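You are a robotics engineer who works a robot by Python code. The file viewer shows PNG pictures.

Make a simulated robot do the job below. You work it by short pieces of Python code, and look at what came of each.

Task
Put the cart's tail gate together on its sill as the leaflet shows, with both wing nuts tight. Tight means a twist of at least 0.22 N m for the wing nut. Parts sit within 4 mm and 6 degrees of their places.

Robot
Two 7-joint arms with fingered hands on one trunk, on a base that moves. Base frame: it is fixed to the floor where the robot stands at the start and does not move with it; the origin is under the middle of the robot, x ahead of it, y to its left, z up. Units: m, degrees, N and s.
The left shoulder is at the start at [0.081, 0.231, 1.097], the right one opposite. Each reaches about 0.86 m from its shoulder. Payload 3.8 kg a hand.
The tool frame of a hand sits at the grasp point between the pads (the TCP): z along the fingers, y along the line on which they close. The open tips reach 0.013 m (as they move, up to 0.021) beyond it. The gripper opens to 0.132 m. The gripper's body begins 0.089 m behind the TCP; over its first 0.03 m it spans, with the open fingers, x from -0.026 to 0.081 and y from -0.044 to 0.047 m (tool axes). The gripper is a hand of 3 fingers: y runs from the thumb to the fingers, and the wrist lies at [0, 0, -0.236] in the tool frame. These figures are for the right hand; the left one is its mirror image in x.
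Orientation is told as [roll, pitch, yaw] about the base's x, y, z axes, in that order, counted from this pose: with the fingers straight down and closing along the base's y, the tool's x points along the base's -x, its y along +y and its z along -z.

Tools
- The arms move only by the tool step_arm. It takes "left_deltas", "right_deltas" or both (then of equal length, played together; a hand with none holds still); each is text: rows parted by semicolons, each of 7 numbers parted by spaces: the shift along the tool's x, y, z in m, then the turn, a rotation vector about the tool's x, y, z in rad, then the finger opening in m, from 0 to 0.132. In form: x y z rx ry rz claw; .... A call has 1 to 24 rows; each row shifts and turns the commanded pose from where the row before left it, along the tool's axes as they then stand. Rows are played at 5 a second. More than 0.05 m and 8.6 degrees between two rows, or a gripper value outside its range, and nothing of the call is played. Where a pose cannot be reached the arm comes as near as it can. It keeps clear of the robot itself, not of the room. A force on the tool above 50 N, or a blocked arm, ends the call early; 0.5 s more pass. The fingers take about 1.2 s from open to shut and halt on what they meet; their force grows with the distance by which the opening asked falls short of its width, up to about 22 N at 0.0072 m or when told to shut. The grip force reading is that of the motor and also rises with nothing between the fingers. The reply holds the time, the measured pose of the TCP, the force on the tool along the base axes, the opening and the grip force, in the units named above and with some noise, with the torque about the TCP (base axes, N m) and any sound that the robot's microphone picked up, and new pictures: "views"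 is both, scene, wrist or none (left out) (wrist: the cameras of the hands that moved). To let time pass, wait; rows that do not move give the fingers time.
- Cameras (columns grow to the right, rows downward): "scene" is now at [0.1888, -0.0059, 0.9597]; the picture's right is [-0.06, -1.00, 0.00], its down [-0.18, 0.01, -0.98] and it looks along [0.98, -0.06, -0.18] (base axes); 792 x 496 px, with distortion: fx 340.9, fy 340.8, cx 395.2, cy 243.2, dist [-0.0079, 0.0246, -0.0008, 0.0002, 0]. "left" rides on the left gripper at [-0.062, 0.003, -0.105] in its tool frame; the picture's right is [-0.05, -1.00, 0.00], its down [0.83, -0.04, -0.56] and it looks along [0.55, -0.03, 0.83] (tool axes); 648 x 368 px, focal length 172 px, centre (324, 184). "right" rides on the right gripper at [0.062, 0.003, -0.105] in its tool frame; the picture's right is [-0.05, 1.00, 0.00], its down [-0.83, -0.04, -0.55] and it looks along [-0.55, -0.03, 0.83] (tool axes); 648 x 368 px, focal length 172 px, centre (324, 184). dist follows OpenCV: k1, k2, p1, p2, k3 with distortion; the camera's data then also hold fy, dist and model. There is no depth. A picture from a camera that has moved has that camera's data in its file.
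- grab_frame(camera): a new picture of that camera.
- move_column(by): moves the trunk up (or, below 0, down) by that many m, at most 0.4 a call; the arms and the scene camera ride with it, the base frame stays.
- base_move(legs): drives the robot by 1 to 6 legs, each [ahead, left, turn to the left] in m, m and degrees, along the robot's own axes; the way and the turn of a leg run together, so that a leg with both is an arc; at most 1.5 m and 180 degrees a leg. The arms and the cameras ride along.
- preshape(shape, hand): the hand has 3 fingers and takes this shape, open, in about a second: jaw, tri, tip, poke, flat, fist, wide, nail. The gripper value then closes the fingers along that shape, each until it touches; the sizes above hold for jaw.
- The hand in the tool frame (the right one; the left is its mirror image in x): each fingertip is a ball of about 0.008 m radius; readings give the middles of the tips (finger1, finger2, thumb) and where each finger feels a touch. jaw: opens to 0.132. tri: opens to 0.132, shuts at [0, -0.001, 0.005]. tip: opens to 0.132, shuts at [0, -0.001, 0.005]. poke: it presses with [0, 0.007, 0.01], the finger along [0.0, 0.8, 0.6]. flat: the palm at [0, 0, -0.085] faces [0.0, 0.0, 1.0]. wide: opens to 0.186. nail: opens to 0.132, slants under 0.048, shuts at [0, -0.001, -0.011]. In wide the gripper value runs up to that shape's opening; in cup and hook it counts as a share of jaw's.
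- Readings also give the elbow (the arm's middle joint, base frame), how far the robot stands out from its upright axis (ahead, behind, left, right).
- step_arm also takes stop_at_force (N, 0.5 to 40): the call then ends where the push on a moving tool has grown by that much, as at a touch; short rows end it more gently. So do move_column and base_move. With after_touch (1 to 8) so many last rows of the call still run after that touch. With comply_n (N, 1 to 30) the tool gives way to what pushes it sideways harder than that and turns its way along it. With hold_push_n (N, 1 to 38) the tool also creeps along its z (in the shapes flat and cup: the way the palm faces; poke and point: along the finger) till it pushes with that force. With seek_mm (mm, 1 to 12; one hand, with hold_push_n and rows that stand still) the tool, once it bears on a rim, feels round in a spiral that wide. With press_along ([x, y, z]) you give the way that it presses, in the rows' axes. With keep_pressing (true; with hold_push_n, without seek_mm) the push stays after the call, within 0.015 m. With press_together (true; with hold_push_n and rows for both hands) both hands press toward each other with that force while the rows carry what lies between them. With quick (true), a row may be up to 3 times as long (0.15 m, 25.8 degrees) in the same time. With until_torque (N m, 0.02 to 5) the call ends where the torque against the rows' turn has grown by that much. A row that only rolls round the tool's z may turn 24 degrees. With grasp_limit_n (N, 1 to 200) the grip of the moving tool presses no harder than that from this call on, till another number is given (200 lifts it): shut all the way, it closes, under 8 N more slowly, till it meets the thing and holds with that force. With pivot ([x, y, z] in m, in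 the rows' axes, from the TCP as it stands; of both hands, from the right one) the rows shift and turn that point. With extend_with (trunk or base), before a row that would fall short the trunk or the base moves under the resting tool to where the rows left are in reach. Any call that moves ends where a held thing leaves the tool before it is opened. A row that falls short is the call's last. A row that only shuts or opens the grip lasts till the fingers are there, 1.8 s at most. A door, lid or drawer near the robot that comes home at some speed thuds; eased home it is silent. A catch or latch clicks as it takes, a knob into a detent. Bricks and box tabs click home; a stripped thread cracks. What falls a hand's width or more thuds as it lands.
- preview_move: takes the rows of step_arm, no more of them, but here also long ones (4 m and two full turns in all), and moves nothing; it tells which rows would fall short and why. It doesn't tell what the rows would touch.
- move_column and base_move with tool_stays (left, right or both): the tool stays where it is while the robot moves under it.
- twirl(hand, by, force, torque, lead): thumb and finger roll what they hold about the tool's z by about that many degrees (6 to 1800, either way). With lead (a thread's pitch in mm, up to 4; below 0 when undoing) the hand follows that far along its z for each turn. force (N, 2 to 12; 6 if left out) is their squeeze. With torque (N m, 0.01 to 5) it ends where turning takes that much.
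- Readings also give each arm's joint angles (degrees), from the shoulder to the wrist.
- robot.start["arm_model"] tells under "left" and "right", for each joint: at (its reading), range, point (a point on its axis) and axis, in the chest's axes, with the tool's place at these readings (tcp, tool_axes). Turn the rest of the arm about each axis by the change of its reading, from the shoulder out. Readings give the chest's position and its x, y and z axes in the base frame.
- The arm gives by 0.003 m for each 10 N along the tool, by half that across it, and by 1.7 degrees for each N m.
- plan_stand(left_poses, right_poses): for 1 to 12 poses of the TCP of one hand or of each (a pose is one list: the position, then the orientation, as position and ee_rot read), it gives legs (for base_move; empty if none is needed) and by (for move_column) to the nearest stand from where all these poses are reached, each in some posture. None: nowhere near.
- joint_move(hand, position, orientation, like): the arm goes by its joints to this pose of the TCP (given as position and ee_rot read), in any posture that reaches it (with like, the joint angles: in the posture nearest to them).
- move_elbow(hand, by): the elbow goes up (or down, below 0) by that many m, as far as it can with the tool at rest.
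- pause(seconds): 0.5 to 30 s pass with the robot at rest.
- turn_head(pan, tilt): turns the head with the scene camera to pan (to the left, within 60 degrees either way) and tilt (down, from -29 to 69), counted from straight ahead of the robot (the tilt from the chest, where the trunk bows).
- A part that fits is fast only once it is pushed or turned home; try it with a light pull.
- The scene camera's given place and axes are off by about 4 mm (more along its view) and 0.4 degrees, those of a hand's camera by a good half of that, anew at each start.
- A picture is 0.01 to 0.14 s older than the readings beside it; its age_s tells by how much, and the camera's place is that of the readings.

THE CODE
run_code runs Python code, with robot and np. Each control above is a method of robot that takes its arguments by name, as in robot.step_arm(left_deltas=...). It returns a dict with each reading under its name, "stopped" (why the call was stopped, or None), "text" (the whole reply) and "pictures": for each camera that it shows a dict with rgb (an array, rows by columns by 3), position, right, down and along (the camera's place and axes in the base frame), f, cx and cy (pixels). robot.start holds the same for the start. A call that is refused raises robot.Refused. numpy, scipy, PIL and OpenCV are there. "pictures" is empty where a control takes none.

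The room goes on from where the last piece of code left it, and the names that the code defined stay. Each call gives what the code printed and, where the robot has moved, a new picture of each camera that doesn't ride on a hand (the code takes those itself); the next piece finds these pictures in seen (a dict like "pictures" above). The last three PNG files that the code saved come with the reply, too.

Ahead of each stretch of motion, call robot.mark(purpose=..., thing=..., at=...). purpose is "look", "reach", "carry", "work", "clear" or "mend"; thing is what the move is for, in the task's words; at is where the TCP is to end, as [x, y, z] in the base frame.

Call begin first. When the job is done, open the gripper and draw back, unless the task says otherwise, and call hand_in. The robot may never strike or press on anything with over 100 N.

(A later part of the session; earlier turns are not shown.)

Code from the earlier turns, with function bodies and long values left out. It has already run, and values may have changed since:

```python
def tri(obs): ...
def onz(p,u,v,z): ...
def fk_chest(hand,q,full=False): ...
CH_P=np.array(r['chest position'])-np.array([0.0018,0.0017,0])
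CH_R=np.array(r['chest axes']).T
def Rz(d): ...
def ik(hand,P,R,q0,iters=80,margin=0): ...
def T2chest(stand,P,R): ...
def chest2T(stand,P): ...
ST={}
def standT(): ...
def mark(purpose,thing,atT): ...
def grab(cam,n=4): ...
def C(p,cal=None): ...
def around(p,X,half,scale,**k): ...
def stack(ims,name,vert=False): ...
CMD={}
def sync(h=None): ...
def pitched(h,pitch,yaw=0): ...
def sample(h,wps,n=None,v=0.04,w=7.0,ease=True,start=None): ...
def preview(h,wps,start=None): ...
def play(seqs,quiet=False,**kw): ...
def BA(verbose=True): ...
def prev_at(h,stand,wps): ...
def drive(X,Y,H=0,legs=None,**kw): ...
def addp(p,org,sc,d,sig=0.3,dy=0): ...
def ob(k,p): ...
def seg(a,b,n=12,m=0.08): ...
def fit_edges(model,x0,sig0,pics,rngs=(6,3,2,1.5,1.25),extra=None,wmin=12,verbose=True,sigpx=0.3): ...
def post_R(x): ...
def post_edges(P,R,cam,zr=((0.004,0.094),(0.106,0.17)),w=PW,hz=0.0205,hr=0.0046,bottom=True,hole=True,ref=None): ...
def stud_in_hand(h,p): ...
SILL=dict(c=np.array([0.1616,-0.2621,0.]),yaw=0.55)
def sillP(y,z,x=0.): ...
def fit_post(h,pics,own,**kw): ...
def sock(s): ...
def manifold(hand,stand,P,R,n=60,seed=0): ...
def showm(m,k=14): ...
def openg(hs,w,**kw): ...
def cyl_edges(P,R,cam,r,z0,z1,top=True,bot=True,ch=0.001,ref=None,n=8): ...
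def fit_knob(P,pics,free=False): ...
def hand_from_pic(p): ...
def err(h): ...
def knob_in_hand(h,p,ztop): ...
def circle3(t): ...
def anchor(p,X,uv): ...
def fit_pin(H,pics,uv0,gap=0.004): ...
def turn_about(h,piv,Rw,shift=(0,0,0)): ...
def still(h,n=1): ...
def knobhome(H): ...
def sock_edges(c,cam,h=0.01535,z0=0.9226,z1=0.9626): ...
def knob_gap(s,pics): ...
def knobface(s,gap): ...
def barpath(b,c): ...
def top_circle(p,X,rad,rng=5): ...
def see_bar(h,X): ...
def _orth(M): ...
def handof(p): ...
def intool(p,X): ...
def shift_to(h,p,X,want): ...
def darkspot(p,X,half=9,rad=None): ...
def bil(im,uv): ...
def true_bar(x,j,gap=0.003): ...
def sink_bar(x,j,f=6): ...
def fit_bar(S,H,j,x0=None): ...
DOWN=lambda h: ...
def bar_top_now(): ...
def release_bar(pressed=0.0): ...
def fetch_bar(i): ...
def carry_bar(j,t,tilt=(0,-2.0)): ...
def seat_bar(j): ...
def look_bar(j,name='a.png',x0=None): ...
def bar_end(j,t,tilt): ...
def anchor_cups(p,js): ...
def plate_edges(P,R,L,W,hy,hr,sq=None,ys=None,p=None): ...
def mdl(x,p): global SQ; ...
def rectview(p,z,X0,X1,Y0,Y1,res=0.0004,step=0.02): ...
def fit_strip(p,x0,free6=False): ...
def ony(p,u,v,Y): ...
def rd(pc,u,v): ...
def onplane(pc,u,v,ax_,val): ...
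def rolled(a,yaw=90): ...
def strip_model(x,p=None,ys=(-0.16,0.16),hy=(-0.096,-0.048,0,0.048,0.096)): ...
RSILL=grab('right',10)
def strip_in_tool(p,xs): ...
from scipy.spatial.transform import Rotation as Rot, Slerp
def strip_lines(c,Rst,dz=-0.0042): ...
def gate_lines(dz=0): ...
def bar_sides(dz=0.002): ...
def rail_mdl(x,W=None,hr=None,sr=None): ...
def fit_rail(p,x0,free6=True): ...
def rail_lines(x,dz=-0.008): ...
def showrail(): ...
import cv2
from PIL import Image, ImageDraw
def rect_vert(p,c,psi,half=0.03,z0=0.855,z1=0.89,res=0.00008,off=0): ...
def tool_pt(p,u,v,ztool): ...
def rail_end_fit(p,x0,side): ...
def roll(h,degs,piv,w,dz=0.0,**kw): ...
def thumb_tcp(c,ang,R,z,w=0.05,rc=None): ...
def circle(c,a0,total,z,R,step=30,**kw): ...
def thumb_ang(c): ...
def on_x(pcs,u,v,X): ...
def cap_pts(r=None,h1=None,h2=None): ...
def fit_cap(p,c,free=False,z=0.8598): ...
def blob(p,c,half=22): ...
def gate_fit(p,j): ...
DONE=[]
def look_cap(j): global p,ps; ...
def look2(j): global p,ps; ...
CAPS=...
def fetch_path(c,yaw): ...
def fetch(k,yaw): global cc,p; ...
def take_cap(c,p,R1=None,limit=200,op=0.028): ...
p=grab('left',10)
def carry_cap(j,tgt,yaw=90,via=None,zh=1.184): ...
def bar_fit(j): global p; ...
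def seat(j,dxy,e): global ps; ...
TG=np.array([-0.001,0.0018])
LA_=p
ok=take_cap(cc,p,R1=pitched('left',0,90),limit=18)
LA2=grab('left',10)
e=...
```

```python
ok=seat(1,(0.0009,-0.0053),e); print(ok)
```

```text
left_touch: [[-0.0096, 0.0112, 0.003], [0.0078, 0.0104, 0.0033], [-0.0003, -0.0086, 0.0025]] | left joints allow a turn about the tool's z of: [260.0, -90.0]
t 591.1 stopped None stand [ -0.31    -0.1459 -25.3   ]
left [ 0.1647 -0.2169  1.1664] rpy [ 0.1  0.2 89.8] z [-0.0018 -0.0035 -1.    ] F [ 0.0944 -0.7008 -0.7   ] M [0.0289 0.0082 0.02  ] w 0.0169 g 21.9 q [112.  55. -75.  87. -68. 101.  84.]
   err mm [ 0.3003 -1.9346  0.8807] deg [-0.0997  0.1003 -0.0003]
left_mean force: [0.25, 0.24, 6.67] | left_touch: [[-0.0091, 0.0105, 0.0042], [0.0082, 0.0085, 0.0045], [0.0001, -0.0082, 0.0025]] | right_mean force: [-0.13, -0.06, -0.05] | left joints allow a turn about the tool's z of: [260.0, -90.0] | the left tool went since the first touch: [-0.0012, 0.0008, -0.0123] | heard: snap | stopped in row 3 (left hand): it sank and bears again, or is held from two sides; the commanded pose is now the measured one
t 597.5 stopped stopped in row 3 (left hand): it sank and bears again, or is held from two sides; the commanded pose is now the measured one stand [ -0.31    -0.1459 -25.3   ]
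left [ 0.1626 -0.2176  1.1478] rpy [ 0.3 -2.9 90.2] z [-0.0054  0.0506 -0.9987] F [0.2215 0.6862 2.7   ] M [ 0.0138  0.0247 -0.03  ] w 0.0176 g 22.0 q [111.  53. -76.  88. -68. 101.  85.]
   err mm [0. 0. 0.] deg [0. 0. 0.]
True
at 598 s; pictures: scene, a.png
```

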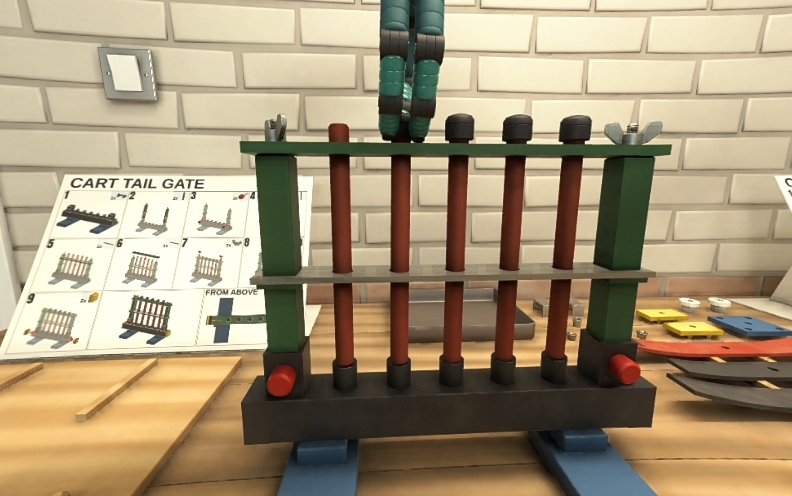

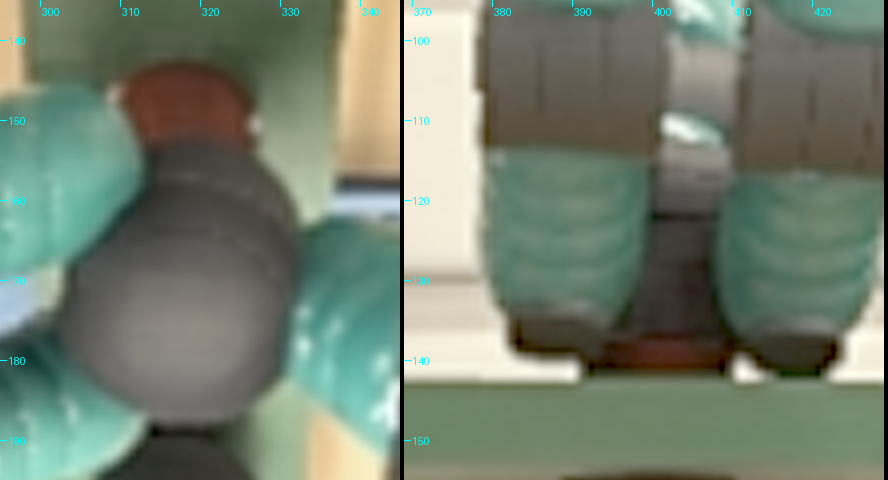

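```python
DONE.append(1)
b,ar=blob(LA2,CAPS['e'],half=16); print(b,ar)
CAPS['e']=np.array([0.0605,0.227,0.8598])
fetch('e',76); LE_=p
```

```text
[0.0581 0.2327 0.8715] 459
left_mean force: [-0.05, 0.31, 0.81] | right_mean force: [-0.07, -0.09, 0.06] | left joints allow a turn about the tool's z of: [260.0, -90.0]
lowest over the gate 1.1945772018250105
left joints allow a turn about the tool's z of: [190.0, -140.0]
t 604.1 stopped None stand [ -0.31    -0.1459 -25.3   ]
left [0.0671 0.2243 0.9186] rpy [-1.1  0.1 75.8] z [ 0.0182 -0.0064 -0.9998] F [-0.345  -0.6172 -0.6   ] M [-0.0151  0.0165  0.02  ] w 0.0311 g 0.1 q [  89.  133. -112.  133.  -90.   61.   26.]
   err mm [ 4.1263 -2.0625  4.6   ] deg [-0.365  -1.0425 -0.199 ]
blob [0.0591 0.2283 0.8715] 380 fit [0.0593 0.2279 0.8598] in tool [-0.0033  0.0098  0.0577]
at 604 s; pictures: scene, a.png
```

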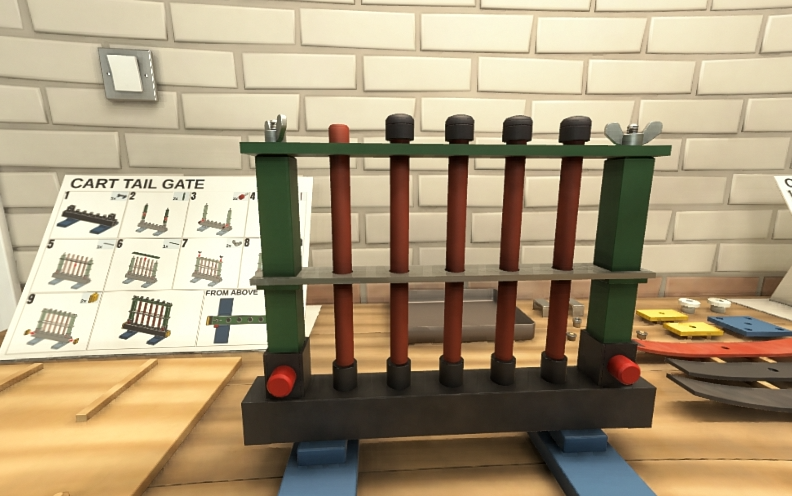

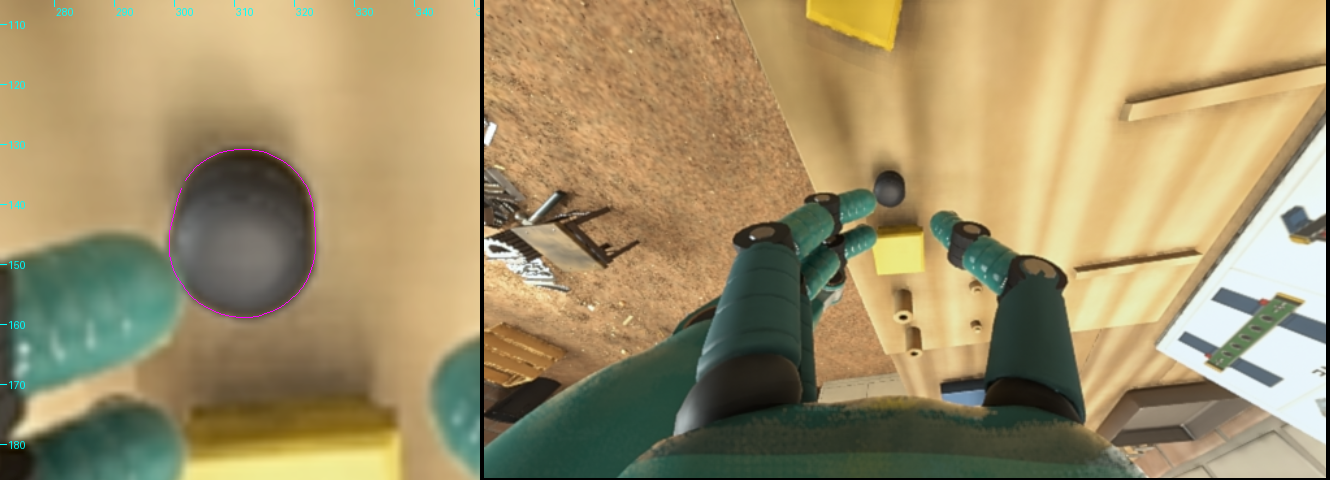

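```python
mark('reach','cap',cc+[0,0,0.0177])
ok=take_cap(cc,p,R1=pitched('left',0,76),limit=18); print(ok)
LE2=grab('left',10)
if ok:
    carry_cap(0,TG+[0,-0.002],via=[(np.array([0.068,0.205,0.97]),pitched('left',0,80),0.0)]); e=bar_fit(0); print(ST['left_touch']); LB0=p
```

```text
d [-0.0055  0.0033 -0.0408]
left joints allow a turn about the tool's z of: [200.0, -140.0]
t 607.1 stopped None stand [ -0.31    -0.1459 -25.3   ]
left [0.0612 0.23   0.8765] rpy [ 0.1 -0.4 75.9] z [ 0.      0.0072 -1.    ] F [-0.1234  0.069  -0.4   ] M [0.0261 0.0178 0.    ] w 0.0287 g 0.2 q [  85.  128. -117.  131.  -95.   53.   28.]
   err mm [-0.3617  2.3182 -1.3415] deg [ 0.4123 -0.0001 -0.0997]
before closing [0.0015 0.0011 0.017 ]
left_mean force: [-0.01, -0.36, 0.14] | left_touch: [[-0.0079, 0.0099, 0.0047], [0.0084, 0.0097, 0.0038], [-0.0002, -0.0092, 0.003]] | right_mean force: [-0.13, -0.16, -0.41] | left joints allow a turn about the tool's z of: [200.0, -140.0]
t 608.7 stopped None stand [ -0.31    -0.1459 -25.3   ]
left [0.0616 0.2299 0.8766] rpy [ 0.1 -0.4 75.9] z [ 0.      0.0072 -1.    ] F [-0.2741  0.2342 -0.5   ] M [-0.0013  0.0412  0.    ] w 0.0153 g 18.2 q [  85.  128. -117.  131.  -95.   53.   28.]
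   err mm [-0.1686  3.9538 -1.2415] deg [ 0.4123 -0.0001 -0.0997]
[[-0.0079, 0.0099, 0.0047], [0.0084, 0.0097, 0.0038], [-0.0002, -0.0092, 0.003]] [[-0.0126, 0.0142, 0.0041], [0.0122, 0.0149, 0.0048], [-0.0003, -0.0153, 0.0034]]
True
lowest over the gate 1.2006830233704977
left_mean force: [-0.29, 0.21, -0.42] | left_touch: [[-0.0089, 0.0101, 0.0038], [0.0083, 0.0098, 0.0039], [0.0004, -0.0092, 0.003]] | right_mean force: [0.36, -0.11, 0.06] | left joints allow a turn about the tool's z of: [260.0, -100.0]
t 612.4 stopped None stand [ -0.31    -0.1459 -25.3   ]
left [ 0.1617 -0.1675  1.1848] rpy [ 0.1  0.3 90.1] z [-0.0017 -0.0052 -1.    ] F [ 0.1361 -0.4811  0.5   ] M [-0.0027  0.0096  0.    ] w 0.0152 g 18.3 q [115.  64. -76.  93. -64. 102.  82.]
   err mm [ 1.2374 -0.3919  0.8   ] deg [-0.3001  0.0997  0.0997]
   left 12 of 16 med 0.1
hole [ 0.16   -0.1661  1.1461] bar [ 0.1606 -0.166   1.1461] bar in tool [-0.003   0.0013  0.0393]
[[-0.0089, 0.0101, 0.0038], [0.0083, 0.0098, 0.0039], [0.0004, -0.0092, 0.003]]
at 612 s; pictures: scene, a.png
```

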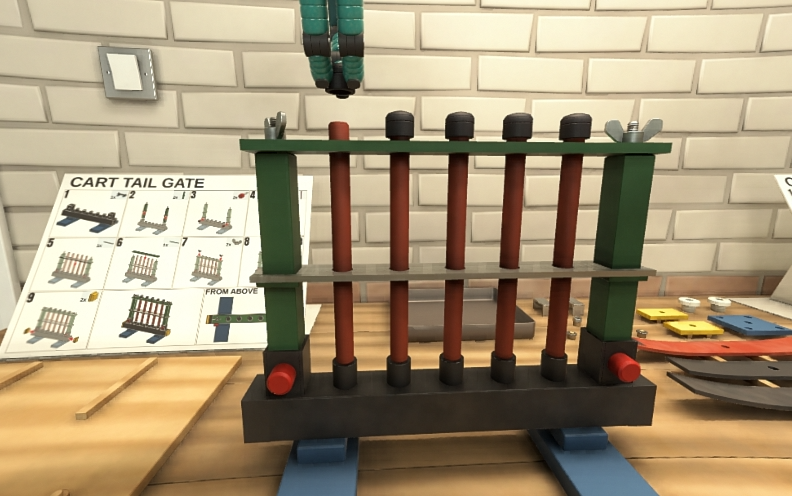

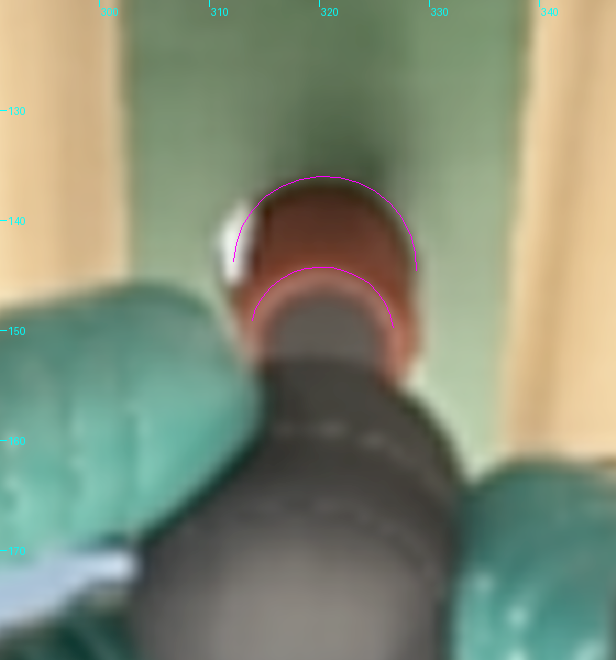

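```python
ok=seat(0,(-0.0021,-0.0007),e); print(ok)
LB1=grab('left',10); Image.fromarray(cv2.resize(LB1['rgb'],None,fx=2,fy=2)).save('b.png')
```

```text
left_touch: [[-0.008, 0.0109, 0.0042], [0.0082, 0.0098, 0.0038], [0.0004, -0.0094, 0.0042]] | left joints allow a turn about the tool's z of: [260.0, -90.0]
t 613.6 stopped None stand [ -0.31    -0.1459 -25.3   ]
left [ 0.1624 -0.1658  1.1651] rpy [ 0.2  0.4 90.2] z [-0.0035 -0.007  -1.    ] F [ 0.1798  0.4666 -0.1   ] M [ 0.0054 -0.0192  0.02  ] w 0.015 g 21.6 q [113.  65. -76.  96. -65.  99.  83.]
   err mm [ 0.0144 -0.3536 -0.4125] deg [-0.1003  0.0997  0.0994]
left_mean force: [-0.09, 0.03, 5.85] | left_touch: [[-0.0077, 0.0092, 0.0031], [0.0097, 0.0094, 0.0038], [-0.0001, -0.0094, 0.0026]] | right_mean force: [0.01, -0.06, -0.02] | left joints allow a turn about the tool's z of: [260.0, -90.0] | the left tool went since the first touch: [-0.0004, -0.0012, -0.0017] | heard: snap | stopped in row 3 (left hand): it sank and bears again, or is held from two sides; the commanded pose is now the measured one
t 616.2 stopped stopped in row 3 (left hand): it sank and bears again, or is held from two sides; the commanded pose is now the measured one stand [ -0.31    -0.1459 -25.3   ]
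left [ 0.1614 -0.1667  1.1501] rpy [ 0.8  0.8 90.1] z [-0.0139 -0.014  -0.9998] F [-0.2342 -0.2741  2.    ] M [ 0.0029  0.0632 -0.02  ] w 0.0151 g 22.0 q [111.  65. -76.  97. -66.  98.  83.]
   err mm [0. 0. 0.] deg [0. 0. 0.]
True
at 616 s; pictures: scene, a.png, b.png
```

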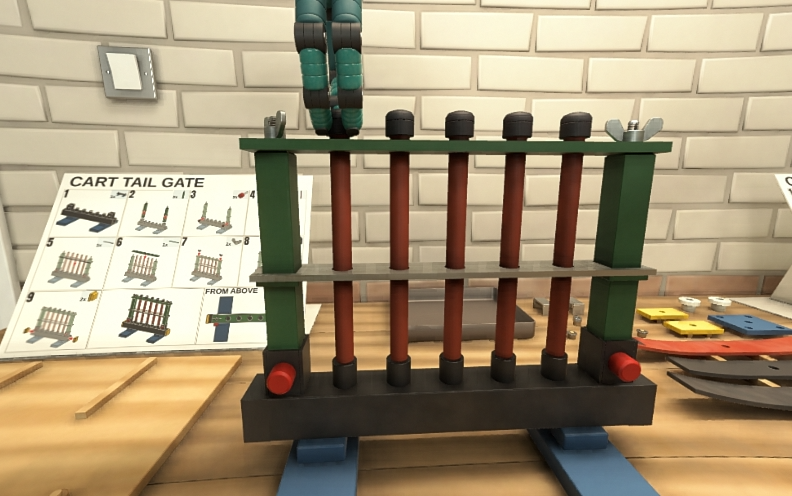

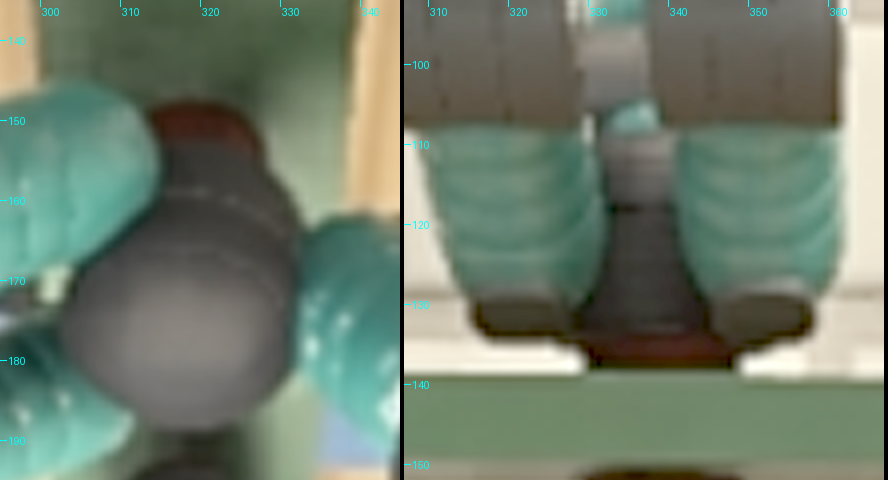

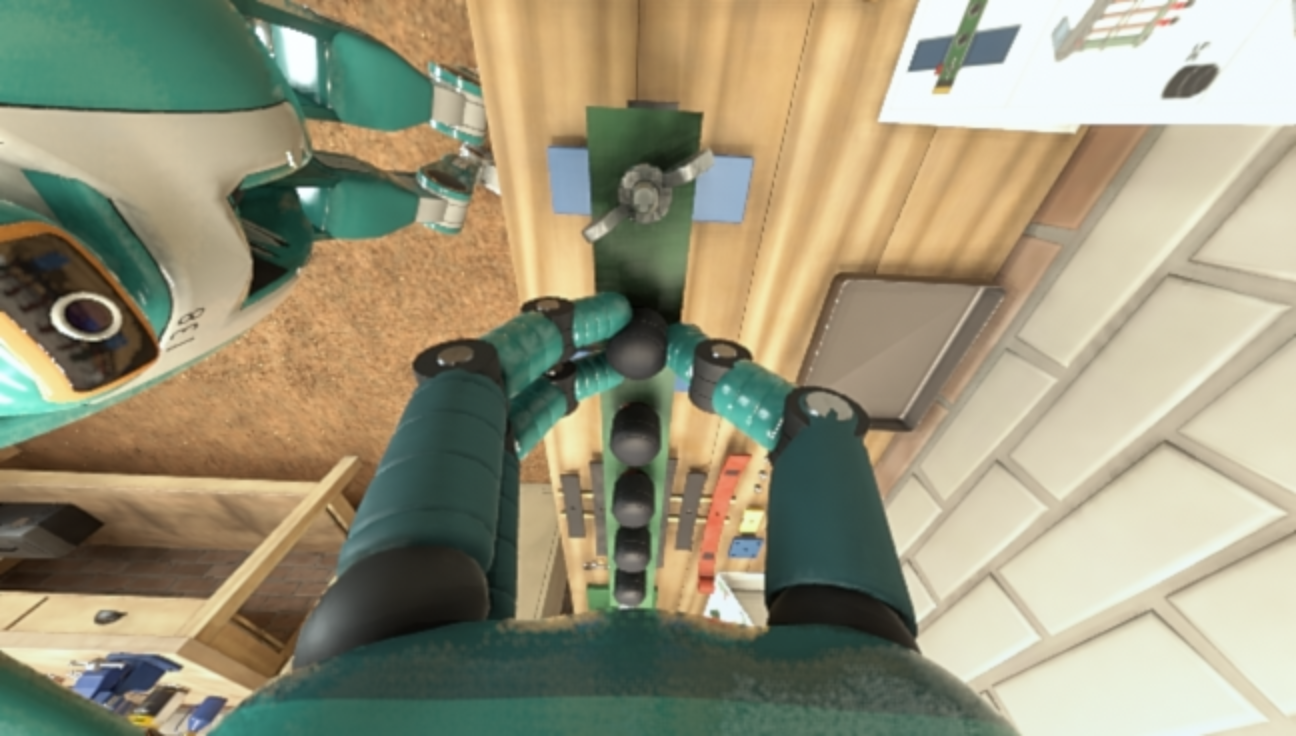

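```python
DONE.append(0)
p1=np.array([0.054,0.182,0.875]); p2=np.array([0.070,0.333,0.875])
ims=[around(q,p1,(40,35),6,name=None,gamma=0.9) for q in (LA_,LE_,LE2)]
stack(ims,'a.png')
ims=[around(q,p2,(55,55),4,name=None,gamma=0.9) for q in (LA_,LA2,LE2)]
stack(ims,'b.png')
Image.fromarray(cv2.resize(RSILL['rgb'],None,fx=2,fy=2)).save('c.png')
```

```text
at 616 s; pictures: a.png, b.png, c.png
```

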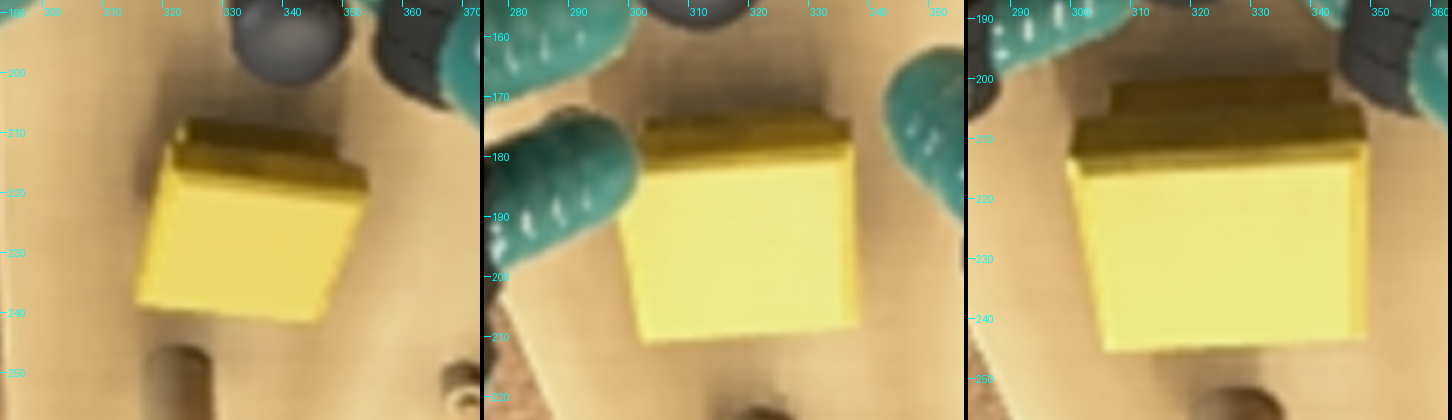

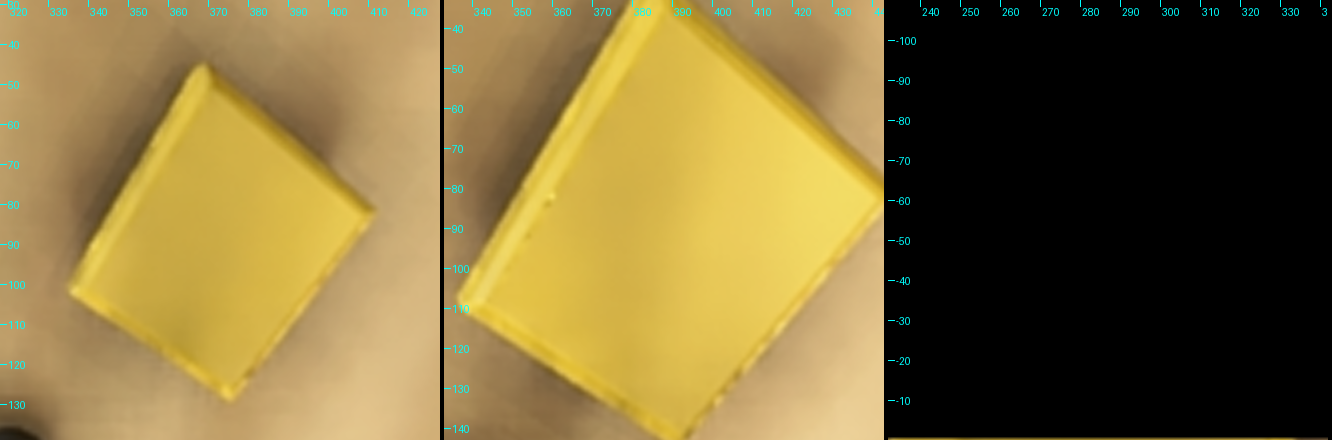

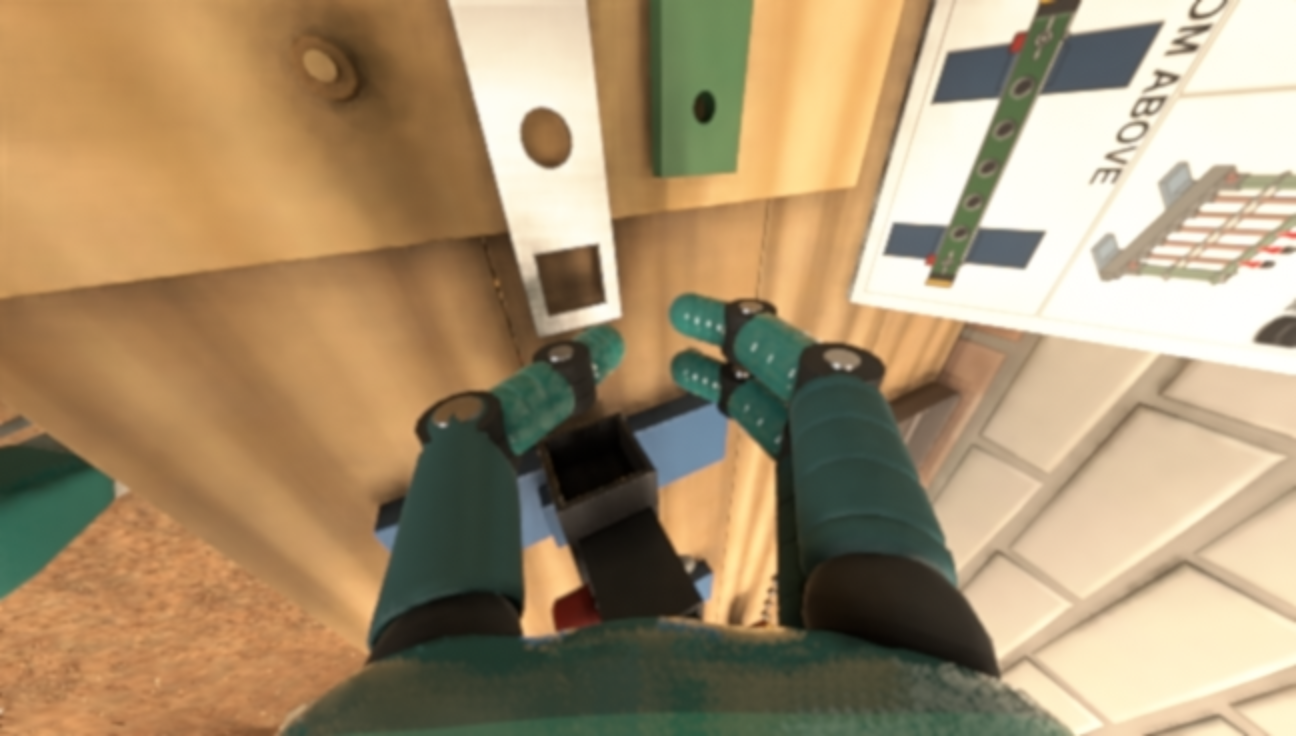

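```python
pc=C(LE2)
for z in (0.880,0.883,0.886):
    print(z,[onz(pc,u,v,z)[:2].round(4) for u,v in ((299.5,213),(349.7,210.5),(349,243.3),(305.7,245.5))])
print('flange bottom',[onz(pc,u,v,0.874)[:2].round(4) for u,v in ((300.8,206.5),(349,204))])
print('spigot bottom',[onz(pc,u,v,0.8598)[:2].round(4) for u,v in ((306.7,201.3),(343,199))])
for a,b in (((299.5,213),(318.5,216)),((349.7,210.5),(354.3,220)),((349,243.3),(346,241.7)),((305.7,245.5),(315.4,238.3))):
    print(tri([(C(LE2),*a),(C(LA_),*b)]) if False else '')
```

```text
0.88 [array([0.0387, 0.2012]), array([0.0782, 0.1962]), array([0.0732, 0.1562]), array([0.0334, 0.1608])]
0.883 [array([0.0398, 0.2038]), array([0.0782, 0.199 ]), array([0.0733, 0.1602]), array([0.0347, 0.1646])]
0.886 [array([0.0409, 0.2065]), array([0.0781, 0.2018]), array([0.0733, 0.1642]), array([0.0359, 0.1684])]
flange bottom [array([0.0395, 0.2027]), array([0.0786, 0.1977])]
spigot bottom [array([0.0415, 0.196 ]), array([0.0743, 0.1923])]
at 616 s; pictures: none, as the robot has not moved
```

```python
for a,b,c in (((299.5,213),(319,216),None),((349.7,210.5),(354.3,220),(337.3,179.5)),((349,243.3),(346,241.7),(338.3,208.2)),((305.7,245.5),(315.4,238.3),(301.7,211))):
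    o=[(C(LE2),*a),(C(LA_),*b)]+([(C(LE_),*c)] if c else []); X,rs=tri(o); print(X.round(4),rs)
for a,b in (((335,101.5),(336.5,107)),((375.5,129),(391.5,145)),((411.7,82),(445,82))):
    X,rs=tri([(C(LA_),*a),(C(LA2),*b)]); print(X.round(4),rs)
ps=grab('scene',16)
def sill_lines(hl=0.175,w=0.0405,z0=0.8826,z1=0.9226):
    return [np.array([sillP(y,z,x) for x,z in ((-w/2,z0),(w/2,z0),(w/2,z1),(-w/2,z1),(-w/2,z0))]) for y in (-hl,hl)]
print(SILL)
i1=around(ps,sillP(0.175,0.90),(40,45),8,name=None,gamma=0.6,lines=sill_lines()); i2=around(ps,sillP(-0.175,0.90),(40,45),8,name=None,gamma=0.6,lines=sill_lines()); stack([i1,i2],'a.png')
around(RSILL,sillP(0.175,0.90),(50,45),10,name='b.png',gamma=0.5,lines=sill_lines());
```

```text
[0.0355 0.1933 0.8727] [array([-0.1,  1.4]), array([ 0.2, -1. ])]
[0.0779 0.1918 0.8768] [array([-0.3,  1.4]), array([-0.1, -0.5]), array([ 0.5, -0.5])]
[0.0728 0.1554 0.8801] [array([-0.3,  0.7]), array([ 0.3, -0.9]), array([0. , 0.5])]
[0.0324 0.1593 0.8793] [array([-0.6,  0.5]), array([ 0.2, -0.6]), array([0.3, 0.3])]
[0.0581 0.2921 0.6882] [array([0., 0.]), array([-0., -0.])]
[0.0803 0.3006 0.874 ] [array([ 0.7, -0.7]), array([-1. ,  0.9])]
[0.0954 0.3373 0.8821] [array([ 0.2, -1. ]), array([-0.4,  1.5])]
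{'c': array([ 0.1616, -0.2621,  0.    ]), 'yaw': 0.55}
at 616 s; pictures: a.png, b.png
```

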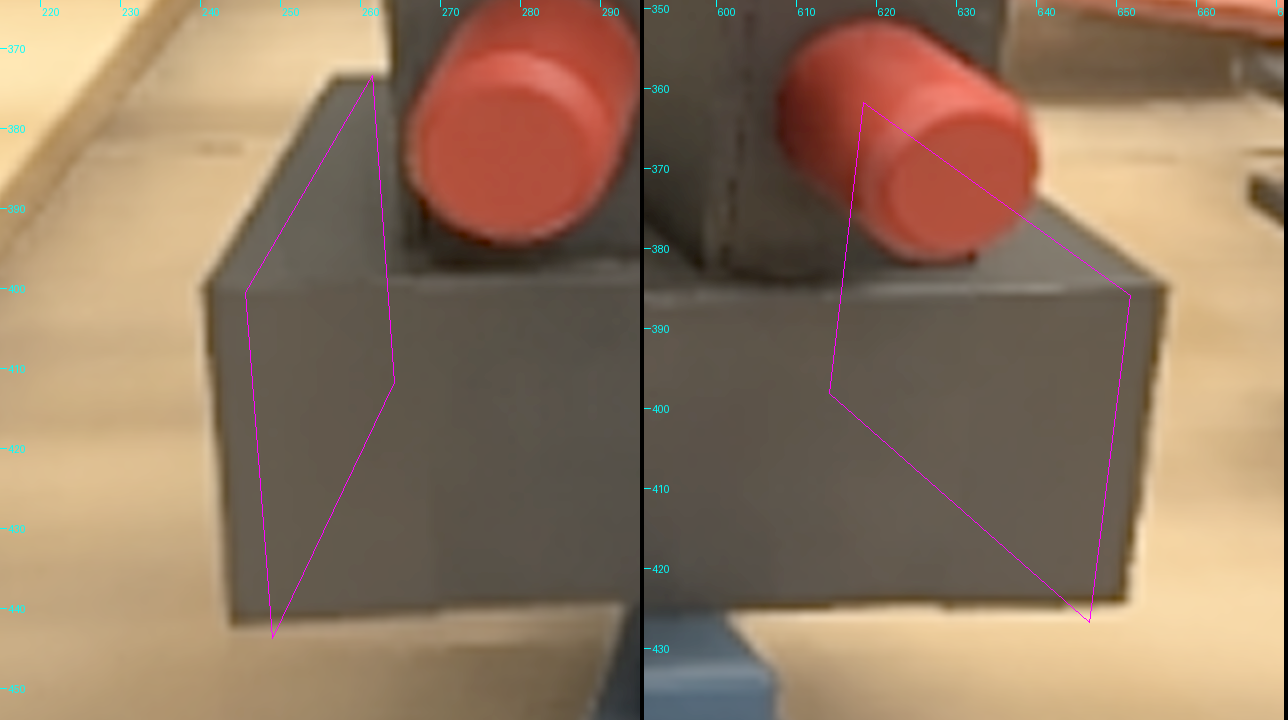

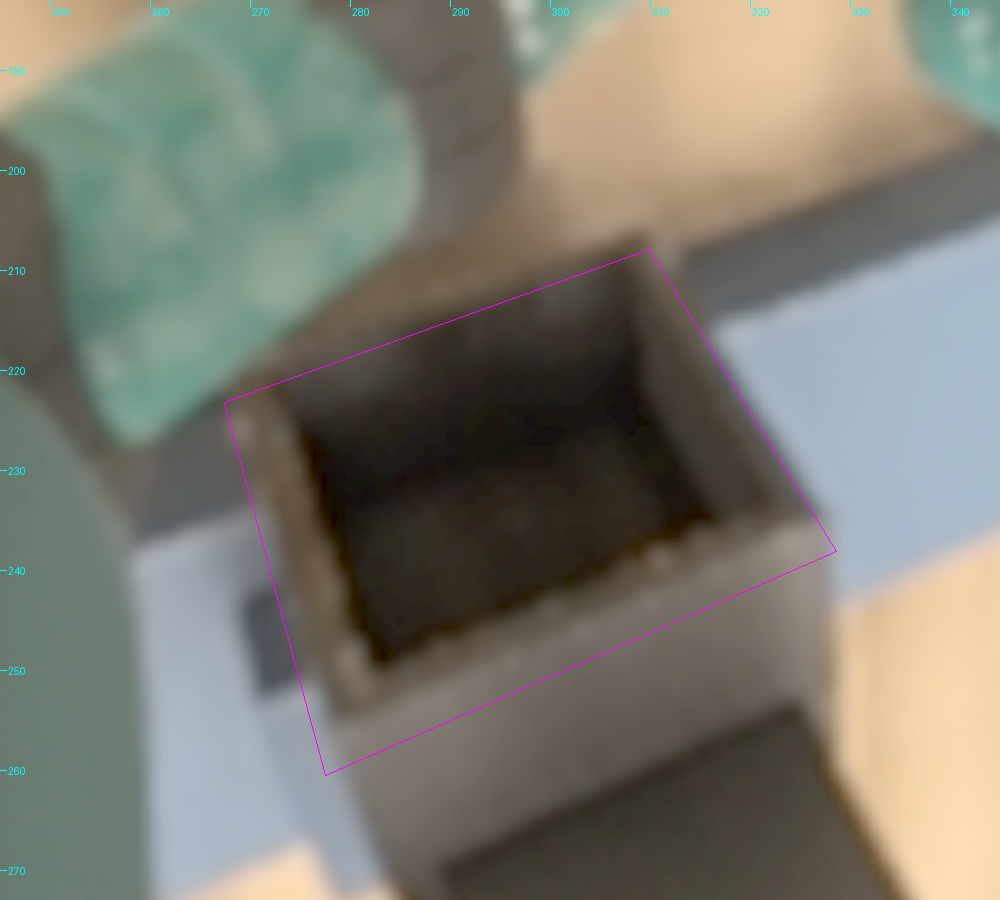

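```python
# plug 2 pose
pc=C(LA_); z=0.880
q=np.array([onz(pc,u,v,z)[:2] for u,v in ((335,101.5),(375.5,129),(411.7,82),(368.5,44.5))]); print(q.round(4),q.mean(0),[np.degrees(np.arctan2(*(q[(i+1)%4]-q[i])[::-1])).round(1) for i in range(4)],[np.linalg.norm(q[(i+1)%4]-q[i]).round(4) for i in range(4)])
st=standT()
def mshow(h,stand,P,R,n=30):
    m=manifold(h,stand,np.array(P),R,n=n)
    if not len(m): print('  none'); return
    for sgn in (-1,1):
        k=m[m[:,5]*sgn>0]
        if len(k): 
            b=k[np.argmax(k[:,10])]; print('  ',sgn,len(k),b.round().astype(int), 'elbow z',k[:,9].min().round(),k[:,9].max().round())
for yw in (58,-32,-122):
    print('pick',yw); mshow('left',st,[0.07,0.333,0.882],pitched('left',-11,yw))
print('insert left'); mshow('left',st,[0.16,-0.075,0.9035],pitched('left',79,-89.5))
```

```text
[[0.042  0.3205]
 [0.0778 0.3016]
 [0.0964 0.3365]
 [0.0607 0.3556]] [0.0693 0.3286] [np.float64(-27.9), np.float64(62.0), np.float64(151.9), np.float64(-118.0)] [np.float64(0.0405), np.float64(0.0396), np.float64(0.0405), np.float64(0.0397)]
pick 58
   -1 5 [ -40  142  -44  102 -155  -40   85    1   22  136    5] elbow z 105.0 137.0
   1 15 [  96   48  128  103   79   75 -133   13   10  123   19] elbow z 103.0 133.0
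pick -32
   -1 9 [ 88  30 120 112 -90 -74 -40  13   1 116  27] elbow z 98.0 139.0
   1 13 [  62  125 -100  112  -77   56 -103  -11   35  132   22] elbow z 102.0 138.0
pick -122
   -1 12 [-47  62  44 122  66 -88  -7 -24  39 112  19] elbow z 102.0 140.0
   1 9 [113  48 133 123 102  44  24  12   8 131  14] elbow z 97.0 140.0
insert left
   -1 9 [  0  35  14 101 111 -72  15 -13  24  92  43] elbow z 87.0 122.0
   1 11 [ 15  82 -43 102   4  42 143  -2  33 112  29] elbow z 87.0 112.0
at 616 s; pictures: none, as the robot has not moved
```

```python
m=manifold('left',st,np.array([0.16,-0.075,0.9035]),pitched('left',79,-89.5),n=80); showm(m,30)
print(); m=manifold('left',st,np.array([0.0693,0.3286,0.882]),pitched('left',-11,152),n=50); showm(m[m[:,5]>0],12)
print(CH_P,CH_R.round(3))
```

```text
[  15    6   43  102   84 -107   19  -12    9   87    8]
    [  17    4   47  102   81 -110   19  -12    7   87    5]
    [  19    2   50  102   79 -113   18  -11    6   87    2]
    [  19    2   50  102   79 -113   18  -11    6   87    2]
    [  20    2   50  102   78 -114   18  -11    5   87    1]
    [  20    1   51  102   78 -114   18  -11    5   87    1]
    [  20    1   51  102   78 -114   18  -11    5   87    1]
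    [ 10  13  35 102  91 -98  20 -13  13  87  17]
    [  21    1   52  102   77 -115   18  -11    5   87    0]
    [  9  14  34 102  91 -96  20 -13  13  87  19]
    [  3  28  20 101 104 -80  17 -13  21  90  35]
    [  2  30  18 101 106 -77  17 -13  22  91  38]
    [  0  35  14 101 111 -72  15 -13  24  92  43]
    [  0  38  12 101 114 -69  14 -12  26  93  43]
    [ -1  41   9 101 117 -66  12 -12  27  94  43]
    [ -2  48   3 101 124 -59   8 -11  29  96  40]
    [ -1  61 -10 101 143 -49  -5  -8  32 102  21]
    [  2  68 -18 101 155 -45 -14  -6  33 105   9]
    [  4  73 -24 101 163 -43 -20  -5  33 107   1]
    [  26   86  -59  102 -164  -43  -47    0   32  114    0]
    [  26   86  -59  102 -164  -43  -47    0   32  114    0]
    [  26   86  -59  102 -164  -43  -47    0   32  114    0]
    [  26   86  -60  102 -163  -43  -48    0   32  114    1]
    [  28   86  -62  102 -162  -43  -49    0   32  115    2]
    [  42   88  -80  103 -152  -46  -57    2   31  117   12]
    [  54   88  -96  103 -145  -48  -63    3   29  118   19]
    [  72   86 -119  102 -135  -53  -71    6   27  121   28]
    [  75   85 -123  102 -134  -54  -72    6   26  121   24]
    [  75   85 -124  102 -133  -55  -73    6   26  121   23]
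    [  85   81 -139  102 -126  -60  -78    8   24  122    8]
    [  15    7   43  102  -96  106 -161  -12    9   87    9]
    [  16    5   46  102  -98  109 -161  -12    8   87    6]
    [  17    4   46  102  -98  109 -161  -12    7   87    6]
    [  12    9   39  102  -93  102 -160  -13   11   87   12]
    [  21    1   52  102 -103  115 -162  -11    5   87    0]
    [   8   15   32  101  -87   94 -160  -13   14   87   12]
    [   2   30   19  101  -74   78 -163  -13   22   90    9]
    [   1   33   16  101  -71   74 -164  -13   23   91    8]
    [   0   36   13  101  -68   70 -166  -12   25   92    6]
    [  -1   46    4  101  -57   61 -171  -11   29   96    1]
    [  -2   47    3  101  -56   60 -172  -11   29   96    0]
    [  -2   47    3  101  -56   60 -172  -11   29   96    0]
    [  -2   47    3  101  -56   60 -172  -11   29   96    0]
    [  0  65 -14 101 -31  47 171  -7  33 104   1]
    [  2  68 -18 101 -26  45 167  -6  33 105   5]
    [  2  69 -19 101 -24  45 166  -6  33 105   6]
    [ 15  82 -43 102   4  42 143  -2  33 112  29]
    [ 16  82 -45 102   6  42 141  -2  33 112  31]
    [ 29  86 -64 102  19  43 130   0  32 115  42]
    [ 39  88 -76 103  26  45 124   2  31 116  41]
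    [ 53  88 -95 103  34  48 117   3  29 118  41]
    [  58   88 -101  103   37   49  115    4   29  119   41]
    [  79   84 -129  102   49   56  106    7   26  122   18]
    [  84   81 -137  102   53   59  103    8   24  122   10]
    [  89   78 -146  102   58   63  100    9   22  123    1]

    [ -19   36   60  117 -122  115   61  -22   31   96    0]
    [ -21   38   59  117 -120  112   63  -23   32   97    3]
    [ -24   39   57  117 -117  109   65  -24   33   98    6]
    [ 63  28 111 118 122 115 -44  10   7 104   0]
    [ 68  30 114 118 118 109 -47  11   7 107   6]
    [ -42   52   51  117 -105   89   73  -27   38  108   24]
    [ 70  31 115 118 116 107 -48  11   7 108   8]
    [ 73  33 117 118 114 104 -50  12   7 110  11]
    [-64  66  49 116 -93  65  77 -26  40 119   2]
    [ 90  43 125 117 103  85 -56  13   8 119  22]
    [-65  67  49 116 -93  63  77 -25  40 120   1]
    [  87  142 -124  117  -80   43   70  -21   37  129    5]
    [  83  140 -122  117  -78   40   69  -20   36  130    7]
    [111  58 131 116  91  59 -59  11  13 131  16]
    [  80  139 -120  117  -76   38   68  -20   36  131    8]
    [-40 147 -52 117  70  33 -47   2  20 137   0]
    [136  73 129 115  75  34 -55   4  21 138  18]
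    [169  85 115 114  36  15 -25  -4  28 139   1]
[-0.0196 -0.0019  1.1832] [[ 0.992  0.     0.123]
 [ 0.     1.    -0.   ]
 [-0.123  0.     0.992]]
at 616 s; pictures: none, as the robot has not moved
```

```python
PL2=np.array([0.0693,0.3286,0.8786]); LEAN=8
Rp=pitched('left',-LEAN,152); Ri=pitched('left',90-LEAN,-89.45)
GP=np.array([0,0.001,0.0047])   # middle of the flange in the tool frame
sync('left'); P0,R0=CMD['left']; P0=P0.copy(); R9=pitched('left',0,90)
Pp=PL2-Rp@GP; Hp=Pp+[0,0,0.042]
sl=Slerp([0,1],Rot.from_matrix(np.array([R9,Rp])))
WL=[(P0+[0,0,0.022],R0,0.032),(np.array([P0[0],P0[1]+0.03,1.198]),R9,0.036),(np.array([0.135,0.0,1.18]),sl(0.25).as_matrix(),0.045),(np.array([0.078,0.28,1.02]),sl(0.9).as_matrix(),0.058),(Hp+[0,0,0.03],Rp,0.058),(Hp,Rp,0.058)]
EL=sillP(0.18,0.9055); Pi=EL+Rz(0.55)@[0,0.005,0]-Ri@GP
s2=Slerp([0,1],Rot.from_matrix(np.array([Rp,Ri]))); print(np.degrees(Rot.from_matrix(Ri@Rp.T).as_rotvec()))
W2=[(Pp,Rp),(Pp+[0,0,0.04],Rp),(np.array([0.10,0.23,0.975]),s2(0.3).as_matrix()),(np.array([0.14,0.08,0.97]),s2(0.7).as_matrix()),(Pi+[0,0.05,0.012],Ri),(Pi+[0,0.025,0],Ri),(Pi,Ri)]
preview('left',[(a,b) for a,b,_ in WL]+W2)
q=np.array(ST['left_joint angles'])
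for P,R,_ in sample('left',[(a,b,0) for a,b,_ in WL]+[(a,b,0) for a,b in W2])[::3]:
    q,e=ik('left',*T2chest(st,P,R),q); pts=fk_chest('left',q,True)[2]
    print(P.round(3),R[:,2].round(2),q.round(),round(e,4),chest2T(st,pts[3]).round(2),chest2T(st,pts[6]).round(2))
```

```text
[-54.1875  89.2104  89.7265]
every row is in reach
left fingertips at the last pose, as now bent (base frame): [[0.647, -0.197, 0.921], [0.649, -0.194, 0.897], [0.622, -0.187, 0.909]]
[ 0.161 -0.167  1.167] [-0.01 -0.01 -1.  ] [113.  65. -76.  95. -65. 100.  82.] 0.0 [0.1  0.12 1.34] [ 0.16 -0.16  1.35]
[ 0.151 -0.068  1.192] [ 0.01 -0.02 -1.  ] [114.  82. -74. 106. -62. 104.  85.] 0.0 [0.06 0.21 1.34] [ 0.15 -0.07  1.37]
[0.125 0.049 1.166] [ 0.03 -0.04 -1.  ] [110. 106. -74. 119. -61. 102.  88.] 0.0 [-0.02  0.31  1.31] [0.12 0.06 1.35]
[0.102 0.159 1.112] [ 0.07 -0.06 -1.  ] [104. 129. -80. 126. -66.  95.  83.] 0.0 [-0.14  0.36  1.29] [0.09 0.17 1.29]
[0.082 0.258 1.04 ] [ 0.1  -0.06 -0.99] [ 99. 145. -95. 125. -75.  82.  76.] 0.0 [-0.22  0.37  1.27] [0.06 0.27 1.22]
[0.069 0.33  0.948] [ 0.12 -0.07 -0.99] [  87.  146. -110.  119.  -77.   59.   70.] 0.0001 [-0.24  0.36  1.3 ] [0.05 0.34 1.13]
[0.07  0.329 0.93 ] [ 0.09 -0.08 -0.99] [  87.  144. -113.  117.  -76.   57.   71.] 0.0 [-0.22  0.36  1.3 ] [0.05 0.34 1.11]
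[0.084 0.282 0.966] [-0.11 -0.23 -0.97] [  87.  135. -106.  109.  -61.   72.   85.] 0.0 [-0.17  0.36  1.3 ] [0.1  0.32 1.14]
[0.103 0.219 0.975] [-0.25 -0.41 -0.88] [  88.  125. -107.  102.  -46.   78.  100.] 0.0 [-0.11  0.36  1.29] [0.15 0.29 1.13]
[0.12  0.161 0.974] [-0.33 -0.6  -0.73] [  87.  116. -111.   96.  -29.   77.  109.] 0.0 [-0.07  0.34  1.28] [0.18 0.27 1.11]
[0.135 0.102 0.971] [-0.31 -0.77 -0.55] [  85.  109. -116.   94.  -11.   74.  116.] 0.0 [-0.03  0.33  1.27] [0.19 0.24 1.07]
[0.148 0.051 0.962] [-0.22 -0.91 -0.36] [  80.  103. -120.   95.    9.   69.  118.] 0.0 [-0.    0.32  1.26] [0.19 0.21 1.03]
[0.158 0.001 0.931] [-0.06 -0.98 -0.19] [  72.   94. -121.   97.   32.   65.  114.] 0.0 [0.03 0.3  1.23] [0.17 0.18 0.97]
[ 0.159 -0.072  0.906] [ 0.01 -0.99 -0.14] [  69.   85. -118.  101.   45.   57.  108.] 0.0 [0.06 0.27 1.2 ] [0.16 0.11 0.93]
at 616 s; pictures: scene
```

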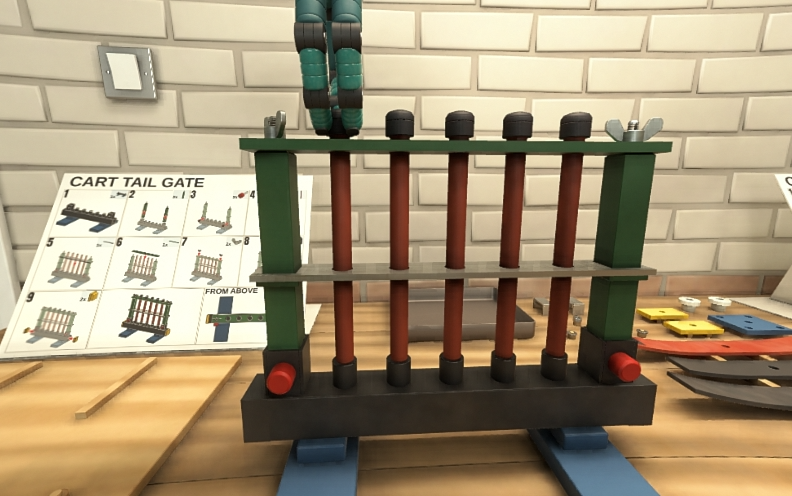

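```python
mark('clear','cap',WL[1][0])
play({'left':[(P0,R0,0.032)]},quiet=True)
mark('reach','plug',Pp)
s=sample('left',WL); A=np.array([q[0] for q in s]); m=(A[:,1]<-0.07)&(A[:,1]>P0[1]+0.022); print(A[m,2].min()); assert A[m,2].min()>1.183
r=play({'left':s+[s[-1]]})
p=grab('left',10); LP2=p
def plug_top(x,z=0.8795,hw=0.020):
    R=Rz(x[2]); c=np.array([x[0],x[1],z]); K=[c+R@[a*hw,b*hw,0] for a,b in ((-1,-1),(1,-1),(1,1),(-1,1))]
    return K,[seg(K[i],K[(i+1)%4],12,0.1) for i in range(4)]
K,L=plug_top([0.0693,0.3286,152]); K2,L2=plug_top([0.0693,0.3286,152],z=0.8718)
i1=around(p,PL2,45,6,name=None,gamma=0.9,lines=L+L2); stack([i1,cv2.resize(p['rgb'],None,fx=1.3,fy=1.3)],'a.png')
```

```text
left_mean force: [0.02, 0.02, 0.71] | right_mean force: [0.02, 0.14, 0.01] | left joints allow a turn about the tool's z of: [260.0, -90.0]
1.1962320720108155
left joints allow a turn about the tool's z of: [240.0, -180.0]
t 623.3 stopped None stand [ -0.31    -0.1459 -25.3   ]
left [0.0702 0.33   0.9308] rpy [  0.1   8.8 152. ] z [ 0.1343 -0.0734 -0.9882] F [0.0291 0.6318 0.6   ] M [-0.022   0.0042  0.01  ] w 0.0573 g 0.2 q [  64.  141. -103.  120.  -67.   42.   66.]
   err mm [1.0128 0.1927 5.5457] deg [-0.4629 -0.6599 -0.0146]
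at 623 s; pictures: scene, a.png
```

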